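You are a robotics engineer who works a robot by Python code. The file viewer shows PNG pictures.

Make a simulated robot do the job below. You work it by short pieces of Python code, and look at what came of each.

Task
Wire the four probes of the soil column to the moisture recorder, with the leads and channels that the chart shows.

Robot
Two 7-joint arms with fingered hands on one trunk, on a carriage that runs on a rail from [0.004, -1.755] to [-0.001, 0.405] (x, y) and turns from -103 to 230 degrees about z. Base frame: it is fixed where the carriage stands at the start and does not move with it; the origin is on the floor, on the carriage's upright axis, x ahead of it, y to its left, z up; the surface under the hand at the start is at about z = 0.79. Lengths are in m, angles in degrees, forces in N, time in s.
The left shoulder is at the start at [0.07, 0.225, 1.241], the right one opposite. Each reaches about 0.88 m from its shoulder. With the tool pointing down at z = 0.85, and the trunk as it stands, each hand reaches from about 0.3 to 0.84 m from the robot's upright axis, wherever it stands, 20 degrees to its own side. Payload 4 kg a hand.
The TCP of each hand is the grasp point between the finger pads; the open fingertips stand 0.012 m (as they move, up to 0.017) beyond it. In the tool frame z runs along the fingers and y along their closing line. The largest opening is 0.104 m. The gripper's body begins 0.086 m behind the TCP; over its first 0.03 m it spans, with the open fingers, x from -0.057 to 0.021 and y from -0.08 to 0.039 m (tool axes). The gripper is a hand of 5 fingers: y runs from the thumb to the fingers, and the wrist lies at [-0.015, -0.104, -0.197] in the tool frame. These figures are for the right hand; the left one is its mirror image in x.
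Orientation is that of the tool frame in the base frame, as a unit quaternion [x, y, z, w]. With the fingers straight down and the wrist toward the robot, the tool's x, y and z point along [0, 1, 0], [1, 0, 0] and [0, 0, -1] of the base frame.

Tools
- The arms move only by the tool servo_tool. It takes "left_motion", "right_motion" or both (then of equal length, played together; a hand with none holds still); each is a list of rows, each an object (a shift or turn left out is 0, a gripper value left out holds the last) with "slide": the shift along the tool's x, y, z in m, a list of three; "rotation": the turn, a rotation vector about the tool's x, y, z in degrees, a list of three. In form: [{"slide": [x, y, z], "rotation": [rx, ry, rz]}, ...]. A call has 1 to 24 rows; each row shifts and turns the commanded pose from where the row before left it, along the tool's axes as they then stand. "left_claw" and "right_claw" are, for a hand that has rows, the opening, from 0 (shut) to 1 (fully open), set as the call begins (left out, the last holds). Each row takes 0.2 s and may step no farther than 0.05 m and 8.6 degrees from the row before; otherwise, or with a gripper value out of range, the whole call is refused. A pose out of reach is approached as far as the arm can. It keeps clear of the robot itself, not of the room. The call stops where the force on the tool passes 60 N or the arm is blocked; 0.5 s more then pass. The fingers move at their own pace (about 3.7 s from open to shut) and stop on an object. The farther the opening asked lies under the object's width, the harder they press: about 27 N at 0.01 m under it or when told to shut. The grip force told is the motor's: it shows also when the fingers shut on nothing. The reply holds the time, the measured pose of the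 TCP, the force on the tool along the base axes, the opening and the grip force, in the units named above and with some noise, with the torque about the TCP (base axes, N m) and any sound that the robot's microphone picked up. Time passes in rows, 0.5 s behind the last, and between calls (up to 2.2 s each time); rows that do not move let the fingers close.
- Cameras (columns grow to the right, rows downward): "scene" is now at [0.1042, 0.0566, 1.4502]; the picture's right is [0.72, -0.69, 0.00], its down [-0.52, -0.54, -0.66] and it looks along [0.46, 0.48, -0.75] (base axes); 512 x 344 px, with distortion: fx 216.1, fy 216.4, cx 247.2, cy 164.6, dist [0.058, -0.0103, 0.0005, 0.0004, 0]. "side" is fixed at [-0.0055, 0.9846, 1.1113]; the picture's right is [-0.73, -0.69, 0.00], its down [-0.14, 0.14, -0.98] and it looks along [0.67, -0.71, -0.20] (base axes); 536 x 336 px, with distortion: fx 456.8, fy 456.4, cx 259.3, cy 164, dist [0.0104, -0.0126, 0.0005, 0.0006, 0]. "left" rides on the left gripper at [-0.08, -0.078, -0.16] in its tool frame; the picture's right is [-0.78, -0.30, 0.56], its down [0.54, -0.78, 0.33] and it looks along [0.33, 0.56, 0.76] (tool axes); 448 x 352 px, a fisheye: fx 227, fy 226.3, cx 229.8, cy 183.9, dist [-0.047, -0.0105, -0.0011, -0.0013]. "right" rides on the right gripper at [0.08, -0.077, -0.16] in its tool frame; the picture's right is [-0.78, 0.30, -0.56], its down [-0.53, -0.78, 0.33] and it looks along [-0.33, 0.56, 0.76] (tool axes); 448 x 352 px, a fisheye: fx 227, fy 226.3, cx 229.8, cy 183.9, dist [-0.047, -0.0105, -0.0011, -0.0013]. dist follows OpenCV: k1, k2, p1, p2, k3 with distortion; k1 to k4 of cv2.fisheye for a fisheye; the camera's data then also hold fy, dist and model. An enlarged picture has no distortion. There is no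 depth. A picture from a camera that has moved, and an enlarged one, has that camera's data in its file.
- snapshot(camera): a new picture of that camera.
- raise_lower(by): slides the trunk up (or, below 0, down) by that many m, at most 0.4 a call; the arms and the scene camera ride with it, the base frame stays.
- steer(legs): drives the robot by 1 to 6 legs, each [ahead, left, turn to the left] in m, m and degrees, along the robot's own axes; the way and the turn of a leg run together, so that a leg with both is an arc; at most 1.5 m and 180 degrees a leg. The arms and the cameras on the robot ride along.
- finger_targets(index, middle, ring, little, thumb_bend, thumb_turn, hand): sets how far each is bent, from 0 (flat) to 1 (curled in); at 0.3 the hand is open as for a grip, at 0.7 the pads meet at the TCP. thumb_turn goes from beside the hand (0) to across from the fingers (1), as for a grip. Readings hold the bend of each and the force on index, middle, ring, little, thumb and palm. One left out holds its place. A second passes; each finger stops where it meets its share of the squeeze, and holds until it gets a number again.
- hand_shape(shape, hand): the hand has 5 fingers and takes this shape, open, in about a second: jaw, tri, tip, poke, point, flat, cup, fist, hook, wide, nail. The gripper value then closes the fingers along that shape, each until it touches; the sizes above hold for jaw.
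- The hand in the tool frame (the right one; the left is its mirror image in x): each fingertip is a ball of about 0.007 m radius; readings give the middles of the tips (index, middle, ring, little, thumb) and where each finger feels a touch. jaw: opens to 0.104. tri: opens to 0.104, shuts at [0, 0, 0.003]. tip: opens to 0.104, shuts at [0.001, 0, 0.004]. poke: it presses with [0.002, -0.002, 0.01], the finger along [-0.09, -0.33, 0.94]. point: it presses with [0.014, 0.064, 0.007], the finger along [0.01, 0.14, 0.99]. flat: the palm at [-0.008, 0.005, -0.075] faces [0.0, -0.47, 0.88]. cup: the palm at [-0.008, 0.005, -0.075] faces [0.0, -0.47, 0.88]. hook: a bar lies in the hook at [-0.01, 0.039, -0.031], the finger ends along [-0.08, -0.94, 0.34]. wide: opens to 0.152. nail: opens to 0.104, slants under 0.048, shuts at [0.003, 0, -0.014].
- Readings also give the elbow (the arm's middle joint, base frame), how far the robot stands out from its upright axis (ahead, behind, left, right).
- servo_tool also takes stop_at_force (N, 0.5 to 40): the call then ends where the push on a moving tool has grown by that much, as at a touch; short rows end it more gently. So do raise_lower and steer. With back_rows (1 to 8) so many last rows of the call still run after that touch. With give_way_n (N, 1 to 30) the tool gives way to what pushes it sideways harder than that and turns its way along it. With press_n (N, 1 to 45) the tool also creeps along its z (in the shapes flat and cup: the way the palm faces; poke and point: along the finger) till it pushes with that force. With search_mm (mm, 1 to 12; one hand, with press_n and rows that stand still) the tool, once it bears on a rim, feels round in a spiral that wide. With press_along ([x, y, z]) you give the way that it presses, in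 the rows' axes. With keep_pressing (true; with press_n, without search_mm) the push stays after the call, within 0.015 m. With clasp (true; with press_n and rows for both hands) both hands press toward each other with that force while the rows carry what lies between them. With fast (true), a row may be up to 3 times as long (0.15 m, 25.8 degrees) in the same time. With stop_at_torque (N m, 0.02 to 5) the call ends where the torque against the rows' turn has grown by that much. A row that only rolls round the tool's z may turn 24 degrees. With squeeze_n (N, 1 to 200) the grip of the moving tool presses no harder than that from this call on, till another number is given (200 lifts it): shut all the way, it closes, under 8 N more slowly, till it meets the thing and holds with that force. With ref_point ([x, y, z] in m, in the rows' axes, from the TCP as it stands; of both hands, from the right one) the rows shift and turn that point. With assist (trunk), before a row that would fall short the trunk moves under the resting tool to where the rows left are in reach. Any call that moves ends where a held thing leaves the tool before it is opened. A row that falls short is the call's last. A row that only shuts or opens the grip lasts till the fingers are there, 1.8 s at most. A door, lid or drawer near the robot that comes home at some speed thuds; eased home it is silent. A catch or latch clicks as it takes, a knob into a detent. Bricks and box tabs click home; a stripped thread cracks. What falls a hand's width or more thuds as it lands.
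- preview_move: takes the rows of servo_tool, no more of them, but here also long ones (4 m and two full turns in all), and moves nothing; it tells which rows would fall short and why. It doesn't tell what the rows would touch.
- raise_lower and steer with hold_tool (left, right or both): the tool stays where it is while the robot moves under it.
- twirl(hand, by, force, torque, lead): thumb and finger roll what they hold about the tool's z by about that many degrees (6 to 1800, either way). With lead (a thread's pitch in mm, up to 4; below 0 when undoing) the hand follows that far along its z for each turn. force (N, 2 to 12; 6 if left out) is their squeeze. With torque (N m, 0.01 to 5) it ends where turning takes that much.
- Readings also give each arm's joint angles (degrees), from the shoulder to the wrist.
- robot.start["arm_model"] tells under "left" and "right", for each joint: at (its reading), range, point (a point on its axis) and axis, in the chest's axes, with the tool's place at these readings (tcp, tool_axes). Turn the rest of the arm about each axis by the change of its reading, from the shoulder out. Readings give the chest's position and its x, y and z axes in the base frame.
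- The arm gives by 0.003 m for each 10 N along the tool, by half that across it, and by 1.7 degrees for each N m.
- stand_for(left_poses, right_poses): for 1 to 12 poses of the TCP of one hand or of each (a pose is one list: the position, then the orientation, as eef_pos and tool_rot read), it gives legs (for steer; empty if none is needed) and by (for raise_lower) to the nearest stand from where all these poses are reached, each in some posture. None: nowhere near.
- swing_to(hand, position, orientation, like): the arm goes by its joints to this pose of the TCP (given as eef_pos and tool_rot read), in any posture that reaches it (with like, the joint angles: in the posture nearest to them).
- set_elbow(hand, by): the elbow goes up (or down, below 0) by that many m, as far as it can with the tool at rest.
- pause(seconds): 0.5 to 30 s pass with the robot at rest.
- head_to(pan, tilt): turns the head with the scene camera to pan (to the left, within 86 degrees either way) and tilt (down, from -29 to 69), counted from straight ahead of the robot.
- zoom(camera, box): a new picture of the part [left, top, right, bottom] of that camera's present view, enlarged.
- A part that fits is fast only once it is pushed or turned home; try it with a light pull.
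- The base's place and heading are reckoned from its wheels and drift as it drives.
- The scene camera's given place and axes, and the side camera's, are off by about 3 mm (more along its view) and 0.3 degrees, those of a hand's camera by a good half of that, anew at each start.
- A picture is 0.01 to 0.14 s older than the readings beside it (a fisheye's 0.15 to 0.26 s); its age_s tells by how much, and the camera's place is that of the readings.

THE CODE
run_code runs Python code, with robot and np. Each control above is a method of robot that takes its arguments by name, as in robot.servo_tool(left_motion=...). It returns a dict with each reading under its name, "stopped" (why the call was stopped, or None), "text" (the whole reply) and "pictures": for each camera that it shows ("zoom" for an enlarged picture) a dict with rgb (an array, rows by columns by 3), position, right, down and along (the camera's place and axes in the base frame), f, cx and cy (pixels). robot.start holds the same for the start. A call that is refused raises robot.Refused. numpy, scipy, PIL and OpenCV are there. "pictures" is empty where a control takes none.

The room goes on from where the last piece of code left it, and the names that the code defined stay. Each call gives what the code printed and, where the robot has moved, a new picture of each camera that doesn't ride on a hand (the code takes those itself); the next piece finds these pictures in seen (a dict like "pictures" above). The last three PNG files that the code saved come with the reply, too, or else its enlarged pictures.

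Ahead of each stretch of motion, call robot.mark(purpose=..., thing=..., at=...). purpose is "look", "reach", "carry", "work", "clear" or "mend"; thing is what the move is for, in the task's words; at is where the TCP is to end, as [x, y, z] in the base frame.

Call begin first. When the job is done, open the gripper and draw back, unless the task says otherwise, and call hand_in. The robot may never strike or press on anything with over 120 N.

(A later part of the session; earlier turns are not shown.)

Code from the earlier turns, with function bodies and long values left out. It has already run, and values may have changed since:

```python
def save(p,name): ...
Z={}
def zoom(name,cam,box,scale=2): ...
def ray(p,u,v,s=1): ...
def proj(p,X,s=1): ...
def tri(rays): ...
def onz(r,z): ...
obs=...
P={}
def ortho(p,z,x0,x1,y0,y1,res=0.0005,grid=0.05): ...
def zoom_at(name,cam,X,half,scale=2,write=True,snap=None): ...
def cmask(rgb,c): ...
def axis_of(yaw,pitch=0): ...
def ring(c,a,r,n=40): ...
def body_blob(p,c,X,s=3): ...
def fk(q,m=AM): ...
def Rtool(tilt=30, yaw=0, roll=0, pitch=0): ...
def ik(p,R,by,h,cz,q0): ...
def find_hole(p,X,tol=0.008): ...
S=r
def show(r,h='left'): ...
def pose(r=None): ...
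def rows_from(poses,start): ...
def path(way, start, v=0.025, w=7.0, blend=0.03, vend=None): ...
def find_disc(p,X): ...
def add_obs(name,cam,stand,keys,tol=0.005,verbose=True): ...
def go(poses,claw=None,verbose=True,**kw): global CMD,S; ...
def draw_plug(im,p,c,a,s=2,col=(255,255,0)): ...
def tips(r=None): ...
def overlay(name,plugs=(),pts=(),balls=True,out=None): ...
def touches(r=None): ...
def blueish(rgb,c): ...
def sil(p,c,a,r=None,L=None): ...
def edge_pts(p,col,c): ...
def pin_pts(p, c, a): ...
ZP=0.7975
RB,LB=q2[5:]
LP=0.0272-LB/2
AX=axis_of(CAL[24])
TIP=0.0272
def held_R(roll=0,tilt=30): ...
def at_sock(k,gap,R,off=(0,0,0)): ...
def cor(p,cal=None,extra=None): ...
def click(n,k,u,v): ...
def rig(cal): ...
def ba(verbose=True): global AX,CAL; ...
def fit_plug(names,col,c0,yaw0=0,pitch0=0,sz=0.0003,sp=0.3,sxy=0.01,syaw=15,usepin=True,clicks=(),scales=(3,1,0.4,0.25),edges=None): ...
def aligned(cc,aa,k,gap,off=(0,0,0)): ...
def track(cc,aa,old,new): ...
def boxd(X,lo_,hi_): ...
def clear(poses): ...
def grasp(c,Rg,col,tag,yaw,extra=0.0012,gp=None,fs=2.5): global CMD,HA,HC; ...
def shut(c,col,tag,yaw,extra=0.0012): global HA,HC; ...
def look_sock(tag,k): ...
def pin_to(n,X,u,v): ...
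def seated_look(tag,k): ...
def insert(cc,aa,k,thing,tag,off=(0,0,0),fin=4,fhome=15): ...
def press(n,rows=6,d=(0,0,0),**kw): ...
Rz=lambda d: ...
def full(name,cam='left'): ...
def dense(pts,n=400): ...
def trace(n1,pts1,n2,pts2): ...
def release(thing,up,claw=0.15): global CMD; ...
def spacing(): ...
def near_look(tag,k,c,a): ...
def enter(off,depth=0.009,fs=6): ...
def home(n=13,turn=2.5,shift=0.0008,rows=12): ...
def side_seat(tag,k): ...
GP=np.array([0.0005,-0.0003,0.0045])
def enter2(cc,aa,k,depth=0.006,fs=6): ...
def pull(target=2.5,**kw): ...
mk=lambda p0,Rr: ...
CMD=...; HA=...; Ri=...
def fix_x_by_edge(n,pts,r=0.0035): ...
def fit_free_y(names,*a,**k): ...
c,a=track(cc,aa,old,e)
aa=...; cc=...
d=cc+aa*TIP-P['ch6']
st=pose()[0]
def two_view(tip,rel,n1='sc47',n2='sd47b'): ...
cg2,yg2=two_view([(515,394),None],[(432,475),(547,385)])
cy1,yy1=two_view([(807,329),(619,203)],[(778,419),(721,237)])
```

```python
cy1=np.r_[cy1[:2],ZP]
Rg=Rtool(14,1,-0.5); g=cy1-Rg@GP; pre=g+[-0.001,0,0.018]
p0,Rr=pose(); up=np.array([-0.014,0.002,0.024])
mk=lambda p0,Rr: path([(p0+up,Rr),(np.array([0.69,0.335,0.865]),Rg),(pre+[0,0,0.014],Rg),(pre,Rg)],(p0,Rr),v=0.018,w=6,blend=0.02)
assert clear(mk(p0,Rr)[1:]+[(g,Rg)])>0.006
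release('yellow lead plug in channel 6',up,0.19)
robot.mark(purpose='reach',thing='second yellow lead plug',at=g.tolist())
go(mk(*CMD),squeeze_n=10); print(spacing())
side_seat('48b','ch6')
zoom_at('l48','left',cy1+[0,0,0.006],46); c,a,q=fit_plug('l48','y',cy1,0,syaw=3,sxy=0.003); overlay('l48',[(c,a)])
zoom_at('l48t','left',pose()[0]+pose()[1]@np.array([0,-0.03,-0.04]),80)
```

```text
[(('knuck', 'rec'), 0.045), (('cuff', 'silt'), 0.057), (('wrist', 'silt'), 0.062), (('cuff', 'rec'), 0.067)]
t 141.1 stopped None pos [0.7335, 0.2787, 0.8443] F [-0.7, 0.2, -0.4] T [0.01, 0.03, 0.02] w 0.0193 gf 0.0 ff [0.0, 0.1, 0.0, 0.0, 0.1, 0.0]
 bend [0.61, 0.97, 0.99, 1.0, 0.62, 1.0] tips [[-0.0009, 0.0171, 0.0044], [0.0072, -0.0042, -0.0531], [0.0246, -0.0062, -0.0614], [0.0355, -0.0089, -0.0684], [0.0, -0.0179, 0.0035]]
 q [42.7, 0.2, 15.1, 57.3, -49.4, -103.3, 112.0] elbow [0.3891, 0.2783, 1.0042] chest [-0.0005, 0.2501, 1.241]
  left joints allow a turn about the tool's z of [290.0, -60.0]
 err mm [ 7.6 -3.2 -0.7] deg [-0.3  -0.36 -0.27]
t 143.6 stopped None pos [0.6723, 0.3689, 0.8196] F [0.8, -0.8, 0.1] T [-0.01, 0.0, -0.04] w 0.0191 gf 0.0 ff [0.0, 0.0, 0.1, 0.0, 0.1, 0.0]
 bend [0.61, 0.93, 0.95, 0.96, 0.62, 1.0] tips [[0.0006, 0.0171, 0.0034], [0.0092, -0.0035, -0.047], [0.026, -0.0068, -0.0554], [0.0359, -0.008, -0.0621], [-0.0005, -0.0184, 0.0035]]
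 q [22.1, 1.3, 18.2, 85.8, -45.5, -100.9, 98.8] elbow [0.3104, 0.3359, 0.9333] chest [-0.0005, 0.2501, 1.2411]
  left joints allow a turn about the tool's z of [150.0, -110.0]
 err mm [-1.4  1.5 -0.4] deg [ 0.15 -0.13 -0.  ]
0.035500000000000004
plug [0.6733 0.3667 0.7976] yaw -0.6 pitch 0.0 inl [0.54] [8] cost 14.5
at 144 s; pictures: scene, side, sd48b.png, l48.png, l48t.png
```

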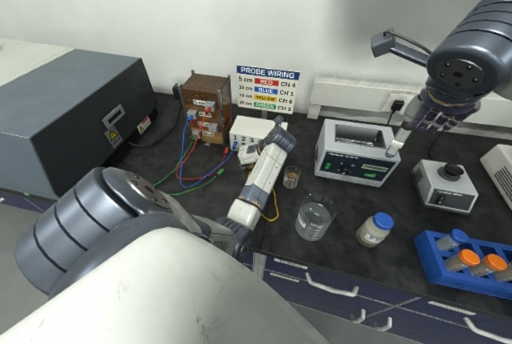

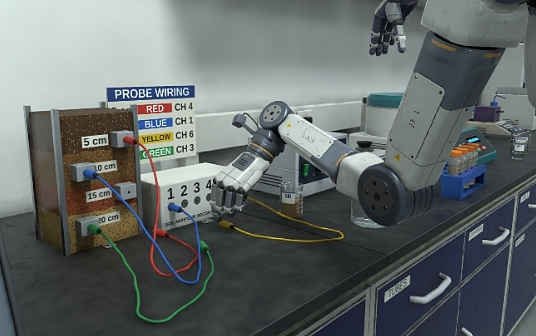

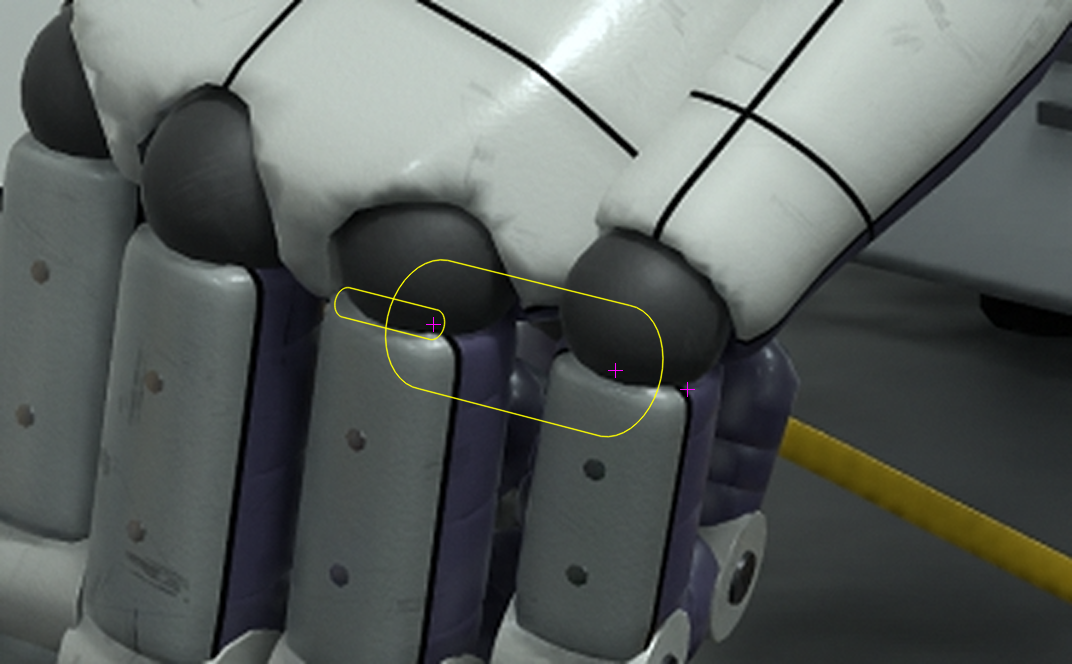

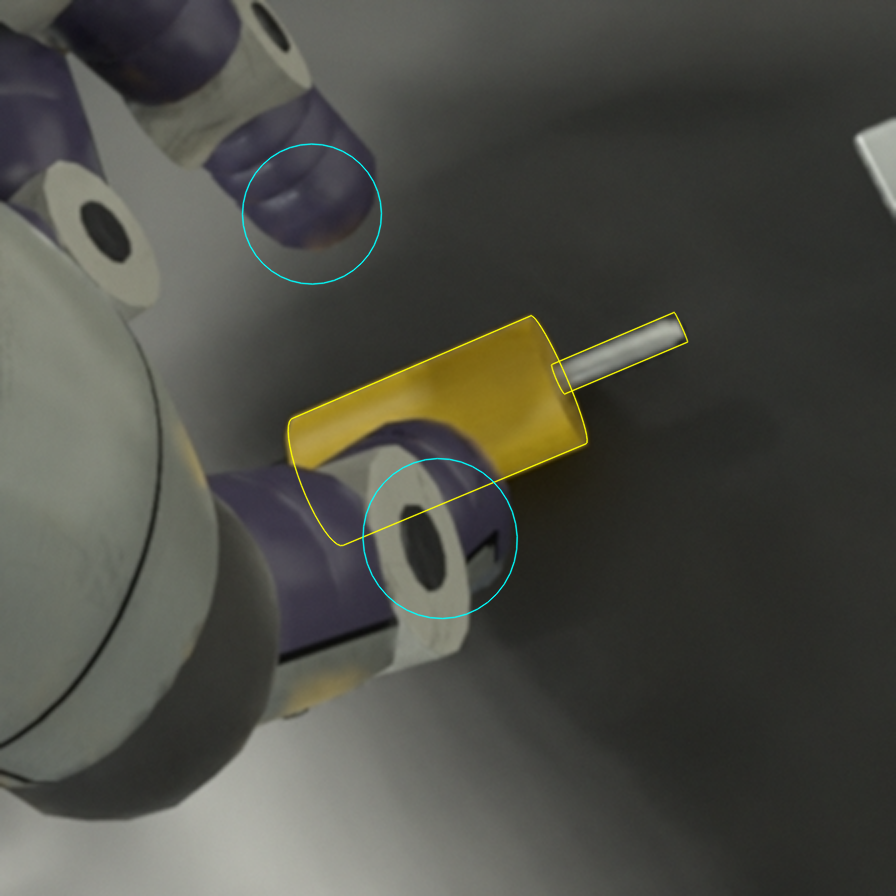

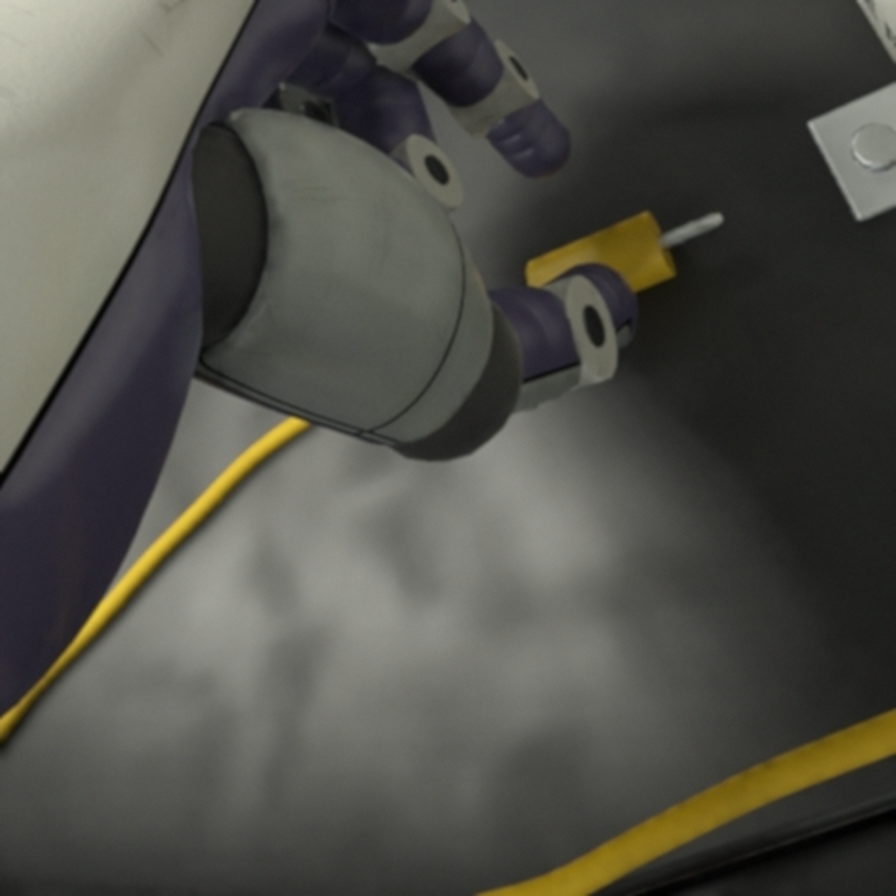

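```python
p_,R_=pose(); L=cor(Z['l48t'])
for u,v in [(615,378),(530,411),(490,443),(440,460),(385,447),(300,418),(200,378)]:
    o,d=ray(L,u,v,2); o=R_.T@(o-p_); d=R_.T@d; print(o+d*(-0.002-o[0])/d[0])
for u,v in [(460,395),(445,413),(430,430),(412,445),(395,457)]:
    X=onz(ray(cor(Z['sc47']),u,v,2),0.793); print(X,(X-cg2)@axis_of(yg2),(X-cg2)@axis_of(yg2+90))
ok=grasp(c,Rg,'y','49',1,fs=3.0,extra=0.001,gp=GP+[0,0.0015,0])
assert ok
CMD=(pose()[0]-[0,0,0.001],CMD[1]); p0,Rr=CMD; R2=Rz(6)@Rr; d=np.array([-0.047,-0.038,0])
robot.mark(purpose='carry',thing='yellow lead plug, aside from channels 3 and 4',at=(p0+d).tolist())
ps=[(p0+[0,0,0.004],Rr)]; ps+=path([(p0+d*0.1+[0,0,0.006],Rr),(p0+d*0.9+[0,0,0.006],R2),(p0+d+[0,0,0.002],R2)],ps[-1],v=0.012,blend=0.012)
assert clear(ps)>0.01
go(ps)
zoom('sd50','side',[200,190,370,285])['cam']='side'
```

```text
[-0.002  -0.0303 -0.0024]
[-0.002  -0.0375 -0.0323]
[-0.002  -0.0424 -0.0445]
[-0.002  -0.0448 -0.056 ]
[-0.002  -0.0433 -0.0657]
[-0.002  -0.0404 -0.0786]
[-0.002  -0.0368 -0.0915]
[0.6364 0.4924 0.793 ] 0.01427641713369552 0.019933913468989106
[0.6261 0.4951 0.793 ] 0.003787116466403238 0.018545834458511015
[0.6165 0.4978 0.793 ] -0.006174780622129503 0.017514170227275947
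[0.6077 0.502  0.793 ] -0.01594213924147336 0.018100589961249178
[0.6004 0.5063 0.793 ] -0.024264542649536897 0.019371556907144427
t 146.1 stopped stopped in row 10 (left hand): the force on the tool changed by as much as was asked; the commanded pose now lies on the row's line, as far along as the tool got pos [0.6729, 0.367, 0.801] F [0.8, 0.3, -0.4] T [0.01, 0.0, -0.02] w 0.0218 gf 0.2 ff [0.0, 0.0, 0.0, 0.1, 0.2, 0.0]
 bend [0.63, 0.93, 0.95, 0.96, 0.62, 1.0] tips [[0.0009, 0.0164, 0.003], [0.0092, -0.0035, -0.047], [0.026, -0.0068, -0.0554], [0.0359, -0.008, -0.0621], [-0.0005, -0.0184, 0.0035]]
 q [21.8, 0.8, 18.3, 83.1, -45.5, -98.7, 101.1] elbow [0.3046, 0.3382, 0.9318] chest [-0.0007, 0.2502, 1.241]
  left joints allow a turn about the tool's z of [150.0, -110.0]
  stopped in row 10 (left hand) the force on the tool changed by as much as was asked; the commanded pose now lies on the row's line, as far along as the tool got
 err mm [0.2 1.4 3.1] deg [ 0.15 -0.13 -0.  ]
touch z -0.0011091566509182638
t 147.6 stopped None pos [0.6738, 0.3659, 0.8015] F [-0.2, 0.1, 2.8] T [-0.03, 0.02, -0.01] w 0.0093 gf 9.5 ff [9.5, 0.0, 0.0, 0.0, 12.6, 0.0]
 bend [0.67, 0.98, 0.99, 1.0, 0.66, 1.0] tips [[-0.0021, 0.0104, 0.0039], [0.0087, -0.0034, -0.0538], [0.0246, -0.0071, -0.0622], [0.0361, -0.0072, -0.0668], [-0.0002, -0.0122, 0.0029]]
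 q [21.8, 0.8, 18.3, 83.0, -45.5, -98.5, 101.2] elbow [0.3046, 0.3382, 0.9318] chest [-0.001, 0.2502, 1.2396]
  left_mean force [-0.51, 0.26, 3.02]
  left_touch [[-0.0011, 0.0057, 0.0045], None, None, None, [0.0012, -0.0089, 0.0059]]
  right_mean force [-0.16, 0.31, -0.08]
  left joints allow a turn about the tool's z of [150.0, -110.0]
 err mm [ 0.9 -1.1  1.5] deg [-0.13 -0.    0.1 ]
[array([0.6759, 0.3716, 0.7974]), array([0.6742, 0.357 , 0.7956])]
plug [0.6731 0.3662 0.7977] yaw -3.2 pitch 0.1 inl [0.43] [8] cost 22.5
[0.0016 0.0003 0.0035] [-0.9672 -0.0742  0.2429]
[(('cuff', 'silt'), 0.028), (('wrist', 'water'), 0.037), (('knuck', 'silt'), 0.044), (('wrist', 'silt'), 0.062)]
t 149.8 stopped None pos [0.6257, 0.33, 0.8024] F [0.2, -0.2, 0.7] T [-0.03, -0.01, 0.02] w 0.0085 gf 4.4 ff [4.4, 0.0, 0.0, 0.1, 4.2, 0.0]
 bend [0.65, 1.0, 1.0, 1.0, 0.66, 1.0] tips [[-0.0013, 0.0116, 0.0029], [0.0074, -0.0025, -0.0575], [0.0249, -0.005, -0.0641], [0.0361, -0.0061, -0.0695], [-0.001, -0.0132, 0.0032]]
 q [18.5, -0.5, 10.1, 87.4, -44.4, -108.6, 110.7] elbow [0.2853, 0.3366, 0.9256] chest [-0.0002, 0.2505, 1.2416]
  left_touch [[-0.0011, 0.0063, 0.0044], None, None, None, [0.0004, -0.0064, 0.0041]]
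  left joints allow a turn about the tool's z of [160.0, -110.0]
 err mm [-1.1  2.1 -0.1] deg [-0.04  0.23 -0.23]
at 150 s; pictures: scene, side, l49.png, sd50.png
```

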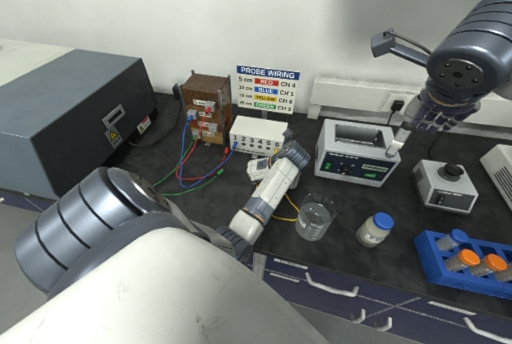

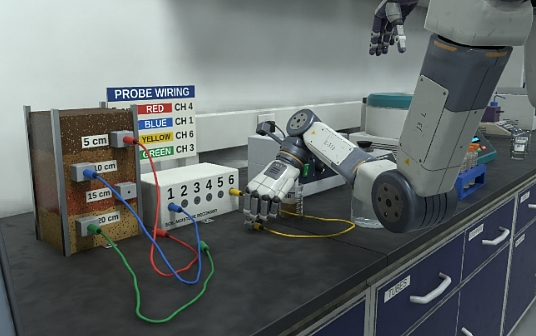

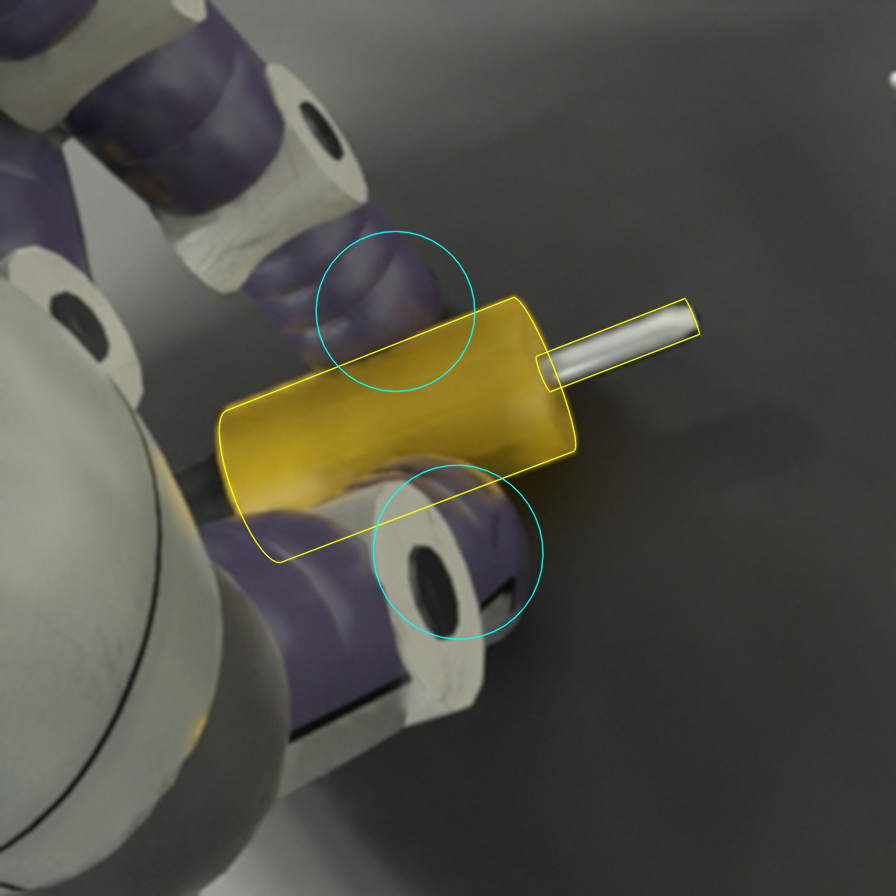

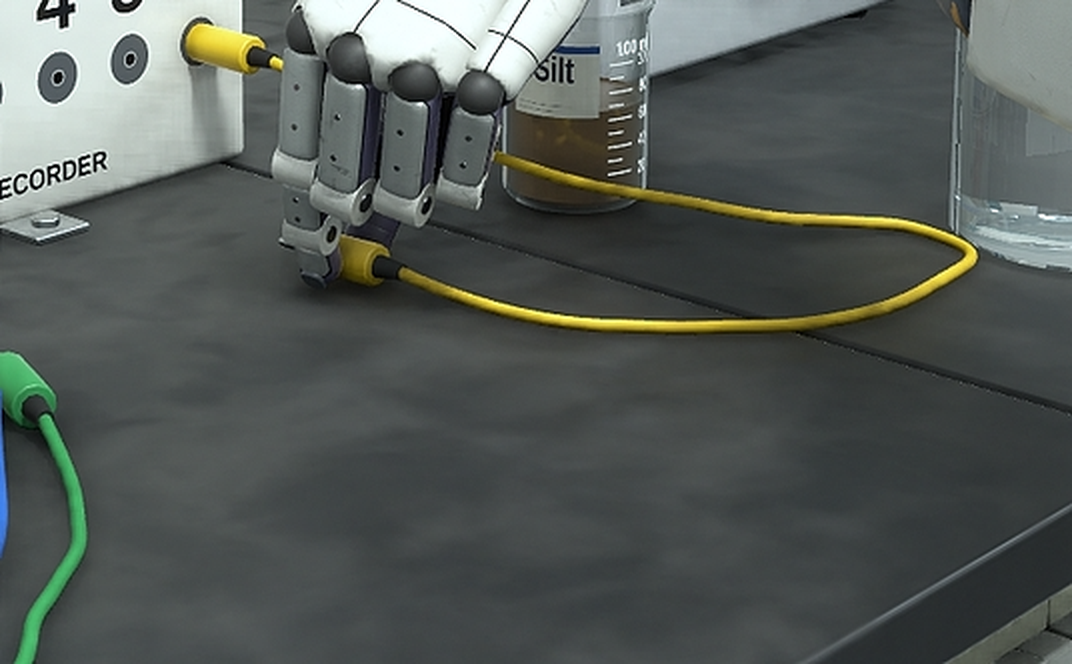

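```python
cg2=np.r_[cg2[:2],ZP]; a2=axis_of(yg2); n2=axis_of(yg2+90); UZ=np.array([0,0,1.])
Rg=Rtool(13,-19,-0.5); g=cg2-Rg@GP-n2*0.002; pre=g+a2*0.022+UZ*0.014
p0,Rr=pose(); up=np.array([0,0,0.028])
mk=lambda p0,Rr: path([(p0+up,Rr),(pre-n2*0.075+UZ*0.016,Rtool(13,-12,0)),(pre-n2*0.045,Rg)],(p0,Rr),v=0.018,w=6,blend=0.018)+path([(pre,Rg)],(pre-n2*0.045,Rg),v=0.009,blend=0.004)
assert clear(mk(p0,Rr)[1:]+[(g,Rg)])>0.006
release('yellow lead plug',up,0.165)
robot.mark(purpose='reach',thing='second green lead plug',at=g.tolist())
go(mk(*CMD),squeeze_n=12); print(spacing(),tips())
zoom_at('l51','left',cg2+[0.008,0,0.006],55); overlay('l51',[(cg2,a2)])
zoom_at('sd51','side',cg2+[0,0,0.015],42); overlay('sd51',[(cg2,a2)])
```

```text
[(('cuff', 'silt'), 0.049), (('wrist', 'water'), 0.056), (('knuck', 'silt'), 0.057), (('cuff', 'water'), 0.075)]
t 150.7 stopped None pos [0.6266, 0.3285, 0.8023] F [0.0, 0.4, 0.3] T [0.04, -0.03, -0.02] w 0.0163 gf 0.1 ff [0.2, 0.0, 0.0, 0.1, 0.1, 0.0]
 bend [0.62, 1.0, 1.0, 1.0, 0.63, 1.0] tips [[-0.0013, 0.0164, 0.004], [0.0074, -0.0025, -0.0575], [0.0249, -0.005, -0.0641], [0.0361, -0.0061, -0.0695], [-0.0007, -0.0174, 0.0031]]
 q [18.8, -0.7, 10.2, 87.0, -44.6, -108.8, 111.1] elbow [0.2887, 0.3359, 0.9264] chest [-0.0002, 0.2504, 1.2416]
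  left joints allow a turn about the tool's z of [160.0, -110.0]
 err mm [-0.3  0.6 -0.2] deg [-0.09  0.11  0.23]
t 154.1 stopped None pos [0.6343, 0.4706, 0.8176] F [-0.3, -0.4, 0.0] T [0.05, -0.01, 0.03] w 0.0171 gf 0.1 ff [0.0, 0.0, 0.0, 0.0, 0.0, 0.1]
 bend [0.62, 0.93, 0.95, 0.96, 0.63, 1.0] tips [[-0.0013, 0.0164, 0.004], [0.0088, -0.0049, -0.0476], [0.0254, -0.008, -0.0562], [0.037, -0.0094, -0.0618], [-0.0007, -0.0174, 0.0031]]
 q [0.7, 15.6, 20.3, 104.7, -20.4, -94.3, 84.0] elbow [0.2492, 0.4706, 0.9155] chest [-0.0001, 0.2505, 1.2412]
  left joints allow a turn about the tool's z of [110.0, -160.0]
 err mm [-0.6  0.9  1.6] deg [-0.26 -0.08  0.03]
0.0338 [[0.6417 0.4854 0.8138]
 [0.6299 0.4537 0.815 ]]
at 154 s; pictures: scene, side, l51.png, sd51.png
```

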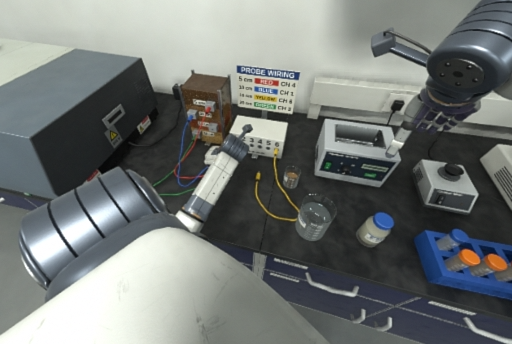

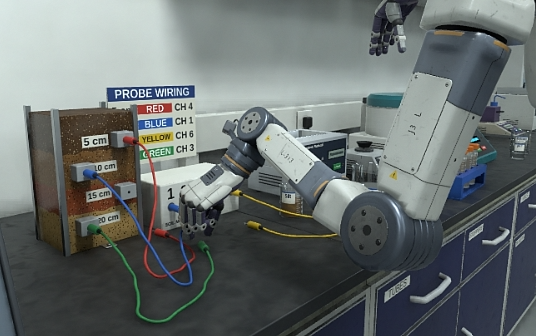

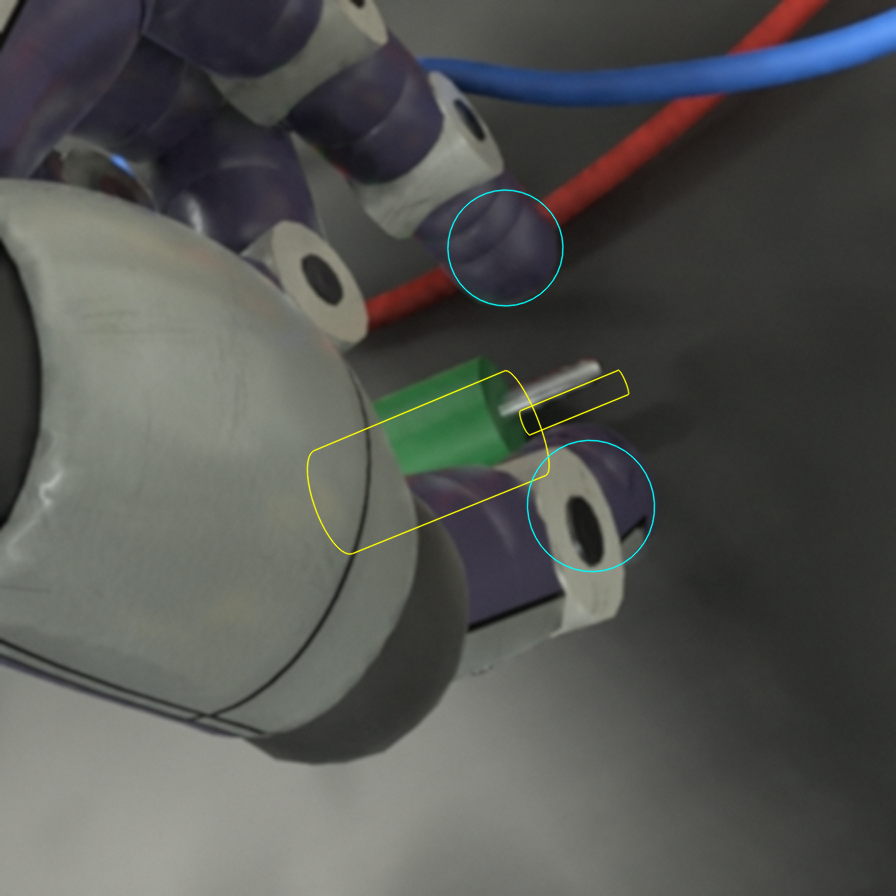

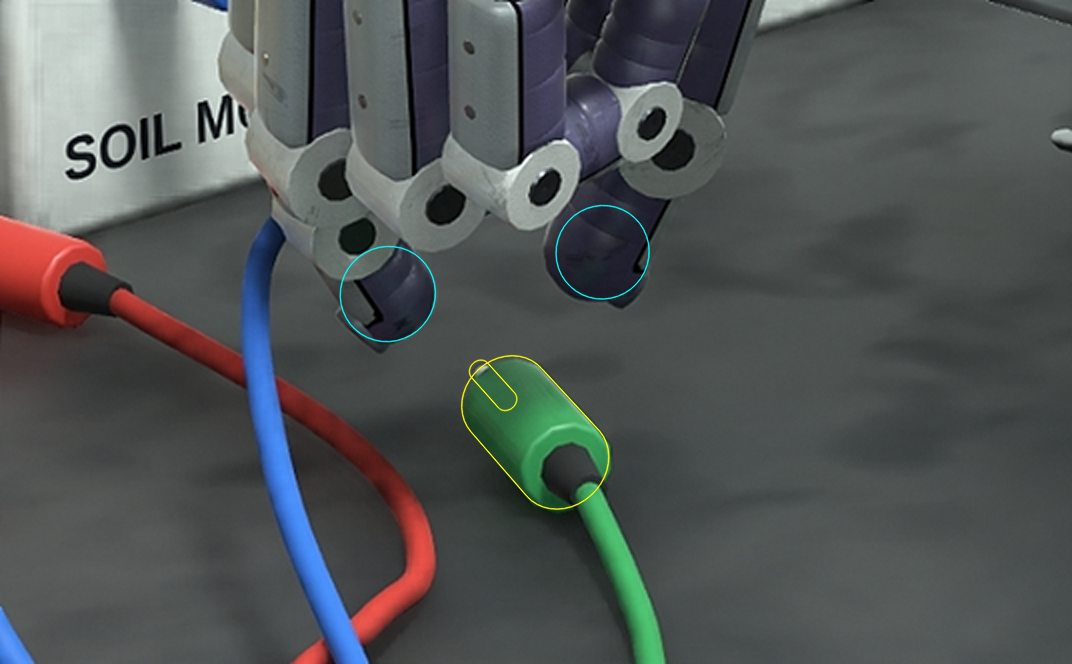

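```python
c,a,q=fit_plug('l51','g',cg2,yg2,syaw=2,usepin=False,clicks=[('l51',TIP,600,367)],edges={'l51':[378,401,430,379,478,360]})
for u,v in [(372,313),(410,297),(560,207)]:
    X=onz(ray(cor(Z['l51']),u,v,2),0.793); print((X-c)@a2,(X-c)@n2)
print('tips lat',(tips()-c)@n2)
def grasp(c,Rg,col,tag,yaw,extra=0.002,gp=None,fs=3.0):
    global CMD
    CMD=pose(); g=c-Rg@(GP if gp is None else gp)
    ps=path([(g+[0,0,0.011],Rg),(g+[0,0,0.003],Rg)],CMD,v=0.005,blend=0.004)+[(g+[0,0,0.003-0.0012*i],Rg) for i in range(1,7)]
    go(ps,stop_at_force=fs); print('touch z',pose()[0][2]-g[2],'spacing',spacing())
    if not S['stopped'] or pose()[0][2]-g[2]>0.002 or spacing()<0.027:
        print('CHECK'); zoom_at('l'+tag,'left',c,42); zoom_at('sd'+tag,'side',c+[0,0,0.01],35); return False
    shut(c,col,tag,yaw,extra); t=touches()
    return (t[0][2]+t[1][2])/2<0.7992 and np.linalg.norm(t[0]-t[1])>0.0128
good=grasp(c,Rg,'g','52',-19,gp=GP+[0,0.0026,0]); print(good)
zoom_at('sd52','side',cg2+[0,0,0.01],42)
```

```text
plug [0.6147 0.4827 0.7975] yaw -22.0 pitch -0.0 inl [1.] [0] cost 0.7
-0.0018268212691598007 0.021891970092064065
0.004046657754886026 0.021836371812136282
0.02787080833687655 0.02532559255438677
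tips lat [ 0.0126 -0.0212]
t 157.0 stopped stopped in row 12 (left hand): the force on the tool changed by as much as was asked; the commanded pose now lies on the row's line, as far along as the tool got pos [0.6136, 0.4797, 0.8009] F [0.9, 1.2, 0.8] T [-0.01, 0.01, 0.01] w 0.0195 gf 0.0 ff [0.0, 0.0, 0.0, 0.1, 0.5, 0.1]
 bend [0.64, 0.93, 0.95, 0.96, 0.63, 1.0] tips [[0.0, 0.0151, 0.003], [0.0088, -0.0049, -0.0476], [0.0254, -0.008, -0.0562], [0.037, -0.0094, -0.0618], [-0.0007, -0.0174, 0.0031]]
 q [-3.9, 14.7, 20.8, 106.7, -20.2, -92.5, 85.4] elbow [0.2259, 0.481, 0.9129] chest [-0.0002, 0.2504, 1.2413]
  left_touch [None, None, None, None, [0.0062, -0.018, 0.0106]]
  left joints allow a turn about the tool's z of [120.0, -170.0]
  stopped in row 12 (left hand) the force on the tool changed by as much as was asked; the commanded pose now lies on the row's line, as far along as the tool got
 err mm [ 0.1 -1.   3.1] deg [ 0.13  0.09 -0.05]
touch z -0.0011098766874512167 spacing 0.0325
t 158.5 stopped None pos [0.6131, 0.4787, 0.8027] F [-0.5, -0.9, 5.1] T [-0.04, 0.01, -0.02] w 0.004 gf 12.4 ff [13.3, 0.0, 0.1, 0.1, 15.6, 0.0]
 bend [0.66, 0.97, 0.99, 1.0, 0.69, 1.0] tips [[-0.0012, 0.0103, 0.0034], [0.0097, -0.0026, -0.0526], [0.0245, -0.0074, -0.0605], [0.0361, -0.0064, -0.0655], [0.0002, -0.0133, 0.0041]]
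 q [-3.9, 14.7, 20.8, 106.8, -20.2, -92.3, 85.4] elbow [0.2259, 0.481, 0.9129] chest [-0.0012, 0.2491, 1.2398]
  left_mean force [-0.33, -1.53, 4.59]
  left_touch [[0.0, 0.0058, 0.005], None, None, None, [-0.0006, -0.0073, 0.0045]]
  right_mean force [-0.15, -0.03, 0.06]
  left joints allow a turn about the tool's z of [120.0, -170.0]
 err mm [-0.5 -1.   3.8] deg [ 0.06 -0.24  0.13]
[array([0.616 , 0.4838, 0.7978]), array([0.6122, 0.4713, 0.7985])]
plug [0.6128 0.4779 0.7976] yaw -23.8 pitch 0.0 inl [0.51] [8] cost 9.1
[ 0.0012 -0.0008  0.005 ] [-0.9704 -0.085   0.2258]
True
at 159 s; pictures: scene, side, l52.png, sd52.png
```

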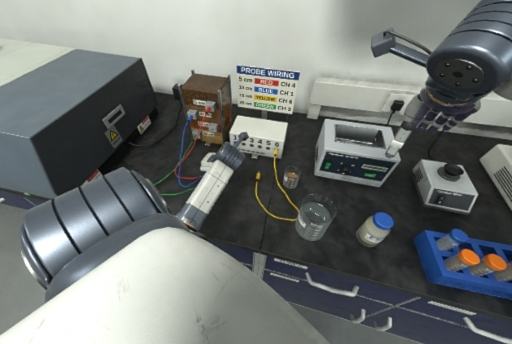

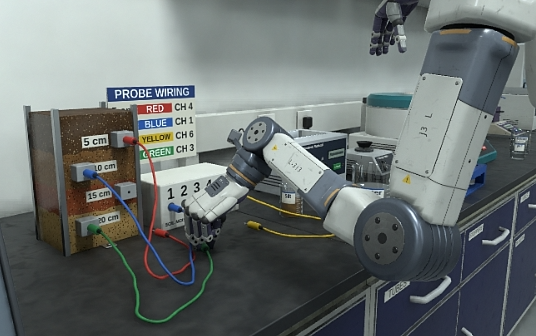

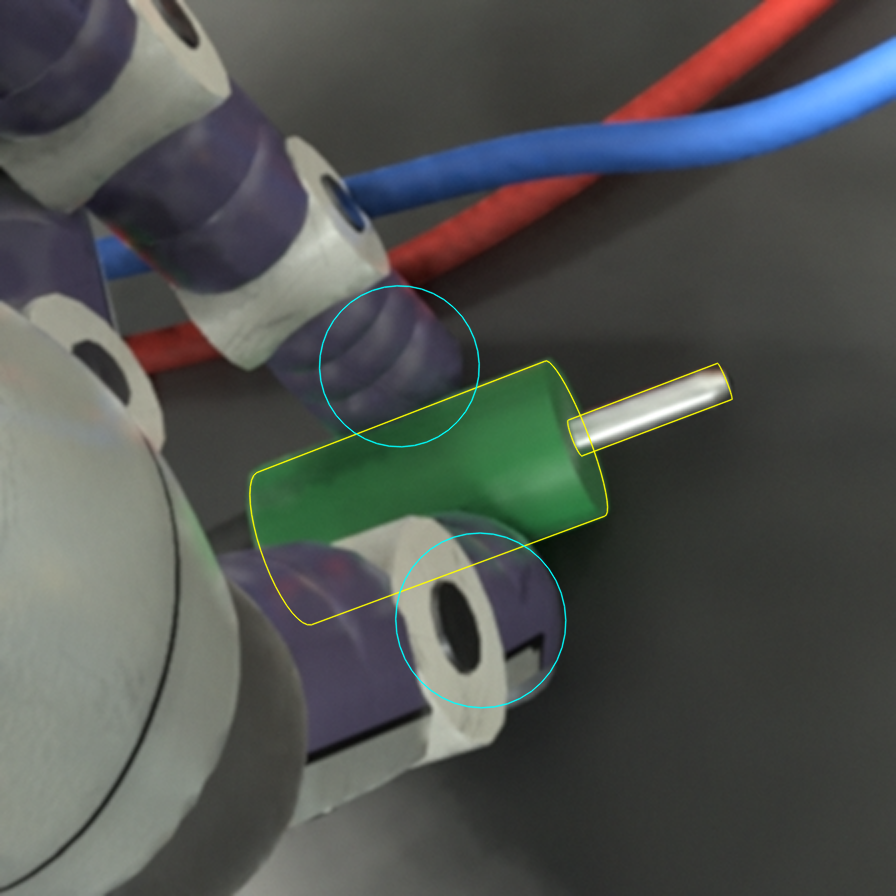

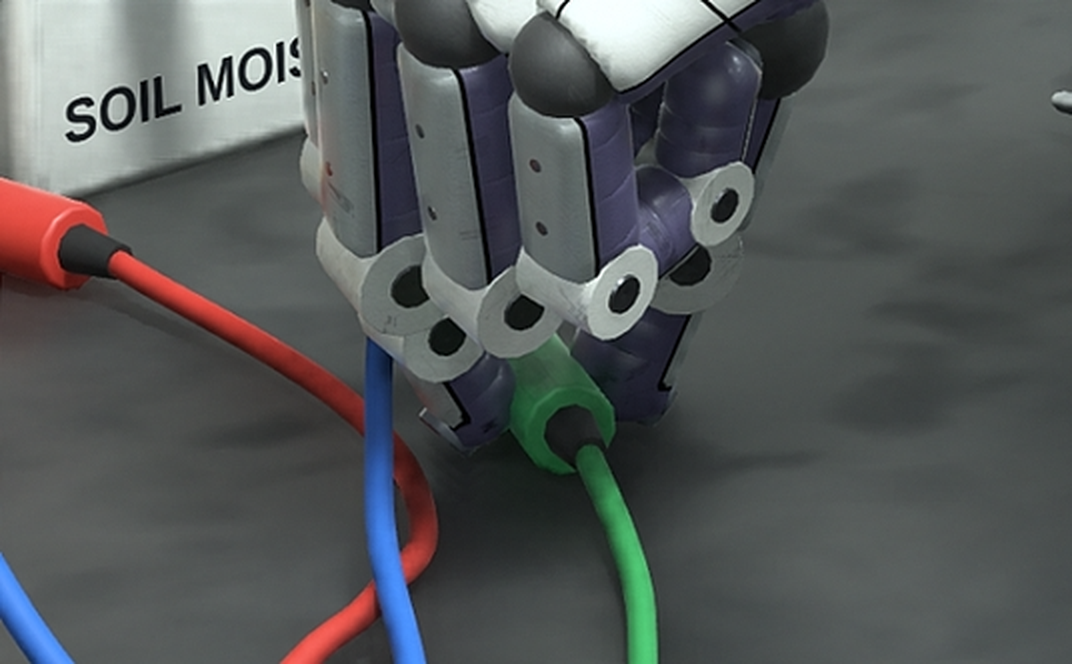

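```python
def carry(k,thing,roll,way,tilt=13,v=0.014,tag='x',gap=0.010,zoff=0.0025):
    global CMD,HA,Ri
    HA=HA*[1,0.3,1]; HA/=np.linalg.norm(HA)
    Ri=held_R(roll,tilt); e=at_sock(k,gap,Ri)
    robot.mark(purpose='carry',thing=thing,at=at_sock(k,-LP,Ri)[0].tolist())
    st=(pose()[0]-[0,0,zoff],CMD[1]); p0,Rr=st
    ps=[(p0+[0,0,0.005],Rr),(p0+[0,0,0.012],Rr)]
    ps+=path(way(p0,Rr,e)+[e],ps[-1],v=v,w=5,blend=0.022)
    assert clear(ps+[at_sock(k,-LP-0.002,Rz(3)@Ri)])>0.005
    t=robot.preview_move(left_motion=rows_from((ps+[at_sock(k,-LP-0.005,Rz(3)@Ri)])[::-1][::2][::-1],st))['text']; print(t[:60])
    assert t.startswith('every')
    CMD=st; go(ps); return look_sock(tag,k)
c,a=carry('ch3','green lead plug to recorder channel 3',8,lambda p0,Rr,e:[(p0+[0.006,-0.04,0.022],Rtool(13,-17,2)),(e[0]+[-0.022,0.004,0],Rz(-4)@e[1])],tag='53')
```

```text
[(('knuck', 'rec'), 0.02), (('cuff', 'rec'), 0.036), (('wrist', 'rec'), 0.074), (('cuff', 'silt'), 0.083)]
every row is in reach
left fingertips at the last pose, as n
t 161.9 stopped None pos [0.7094, 0.384, 0.8462] F [0.0, -0.3, -0.4] T [0.01, -0.02, 0.05] w 0.002 gf 5.6 ff [6.3, 0.0, 0.0, 0.0, 6.3, 0.0]
 bend [0.64, 1.0, 1.0, 1.0, 0.7, 1.0] tips [[-0.0012, 0.012, 0.0053], [0.0093, -0.0015, -0.0575], [0.0252, -0.0045, -0.0653], [0.0376, -0.0063, -0.07], [0.0, -0.011, 0.0034]]
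 q [27.9, 10.3, 8.5, 75.8, -43.3, -106.3, 102.5] elbow [0.359, 0.3654, 0.9551] chest [0.0002, 0.2505, 1.2401]
  left_touch [[0.0002, 0.0078, 0.0059], None, None, None, [0.0004, -0.0068, 0.0057]]
  left joints allow a turn about the tool's z of [310.0, -90.0]
 err mm [-0.1 -1.3  0.3] deg [ 0.01  0.29 -0.19]
at 162 s; pictures: scene, side, l53.png, sd53.png
```

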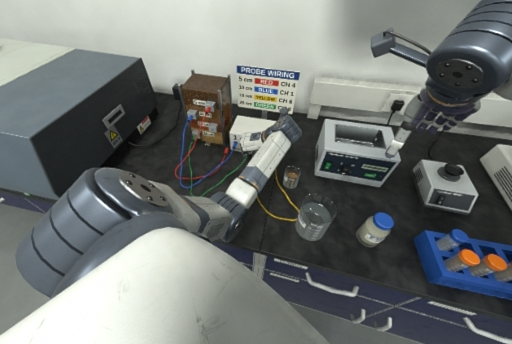

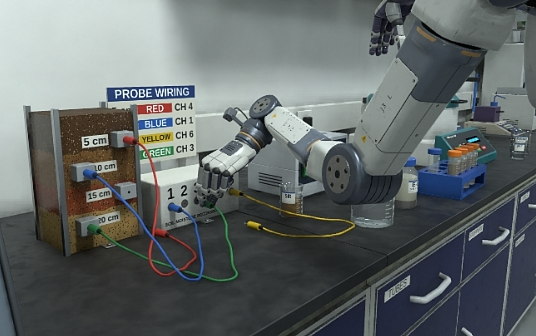

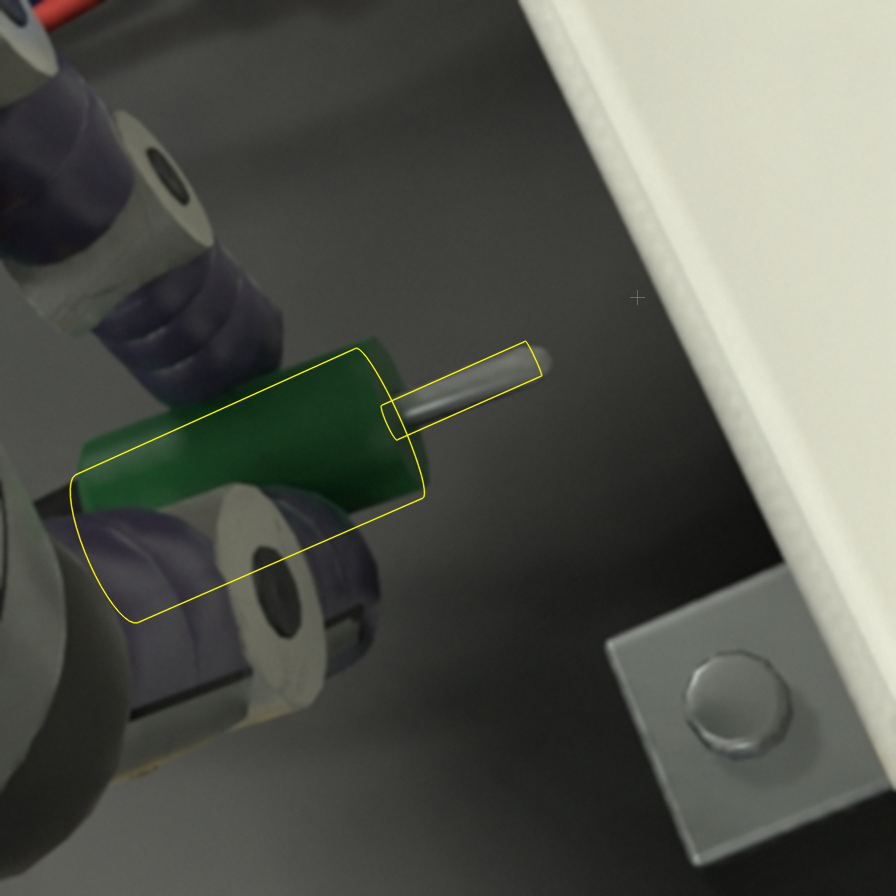

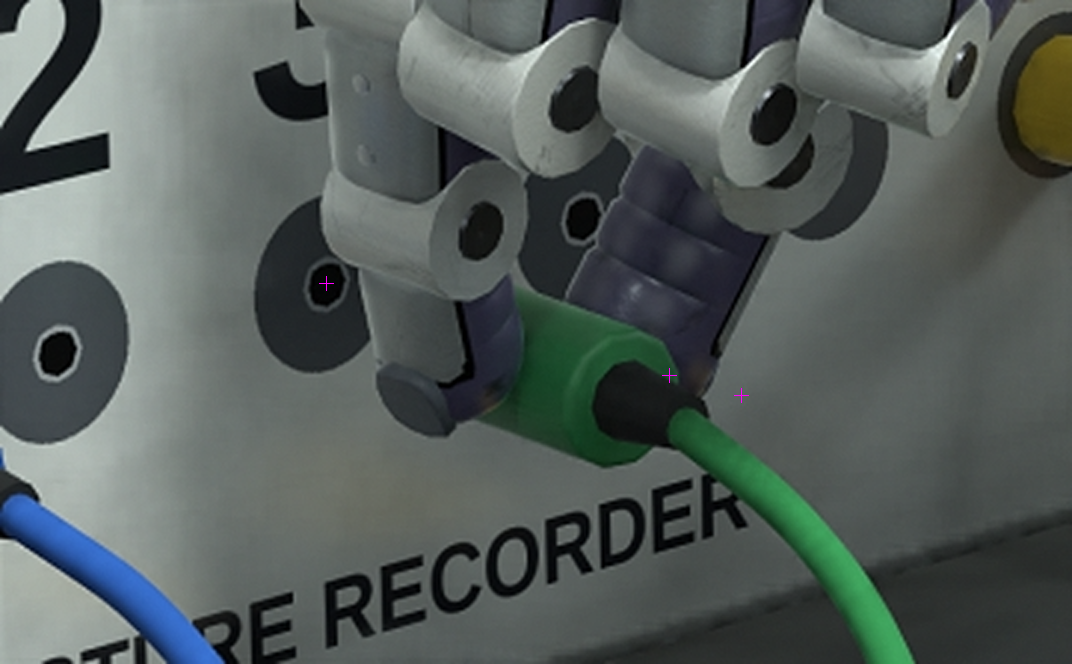

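```python
BOLT=tri([ray(cor(Z[n]),u,v,2) for n,u,v in obs['boltr']])[0]; print(BOLT)
fix_x_by_edge('l53',[(521,2),(700,385),(860,725)])
X=onz(ray(cor(Z['l53']),736,698,2),BOLT[2]); print('bolt off',(X-BOLT)*1000); Z['l53']['position']=Z['l53']['position']-[0,(X-BOLT)[1],0]
pin_to('sd53',P['ch3'],326,285)
cc,aa,q=fit_plug(['l53','sd53'],'g',c+[0.001,0.002,-0.001],-4,2,sz=0.004,sp=8,clicks=[('sd53',-LB/2,625,400),('sd53',-0.0243,689,425),('l53',TIP,551,356)],edges={'sd53':[480,419,540,441,595,461,517,289,580,311,635,330]})
d=cc+aa*TIP-P['ch3']; print('tip-sock',d*1000,'c-pred',(cc-c)*1000)
overlay('sd53',[(cc,aa)],[P['ch3'],cc-aa*LB/2,cc-aa*0.0243],balls=False)
assert np.abs(d[1:]).max()<0.005 and d[0]<-0.005
robot.mark(purpose='work',thing='green lead plug into recorder channel 3',at=at_sock('ch3',-LP,Ri)[0].tolist())
old=CMD; e=aligned(cc,aa,'ch3',0.0025)
go(path([e],CMD,v=0.004,w=3,blend=0.002),squeeze_n=200); c,a=track(cc,aa,old,e)
near_look('54','ch3',c,a)
```

```text
[0.7352 0.3686 0.7955]
l53 dx [-2.5352 -2.5473 -2.6071]
bolt off [-0.0115 -0.0643  0.    ]
sd53 shift [0.0656 1.6515]
plug [0.7084 0.388  0.8397] yaw -7.4 pitch -1.5 inl [0.04 0.83] [8, 0] cost 34.7
tip-sock [-11.3415  -0.9652  -1.6722] c-pred [-1.0293  4.0702 -1.3204]
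t 163.0 stopped None pos [0.7176, 0.3818, 0.8457] F [0.0, -0.8, -0.5] T [-0.03, 0.0, -0.02] w 0.0028 gf 12.3 ff [12.5, 0.1, 0.0, 0.0, 12.4, 0.0]
 bend [0.65, 1.0, 1.0, 1.0, 0.69, 1.0] tips [[-0.0007, 0.0107, 0.0047], [0.0097, -0.0019, -0.0592], [0.0254, -0.0042, -0.0651], [0.0372, -0.0049, -0.0697], [0.0001, -0.0105, 0.0029]]
 q [32.5, 9.5, 9.7, 68.5, -45.8, -107.5, 109.9] elbow [0.3761, 0.3484, 0.9692] chest [0.0001, 0.2504, 1.2401]
  left_touch [[-0.0001, 0.0074, 0.0046], None, None, None, [0.0001, -0.0056, 0.0057]]
  left joints allow a turn about the tool's z of [310.0, -80.0]
 err mm [-0.8 -1.  -1.2] deg [ 0.2  -0.08 -0.24]
at 163 s; pictures: scene, side, sd53.png, l54.png, sd54.png
```

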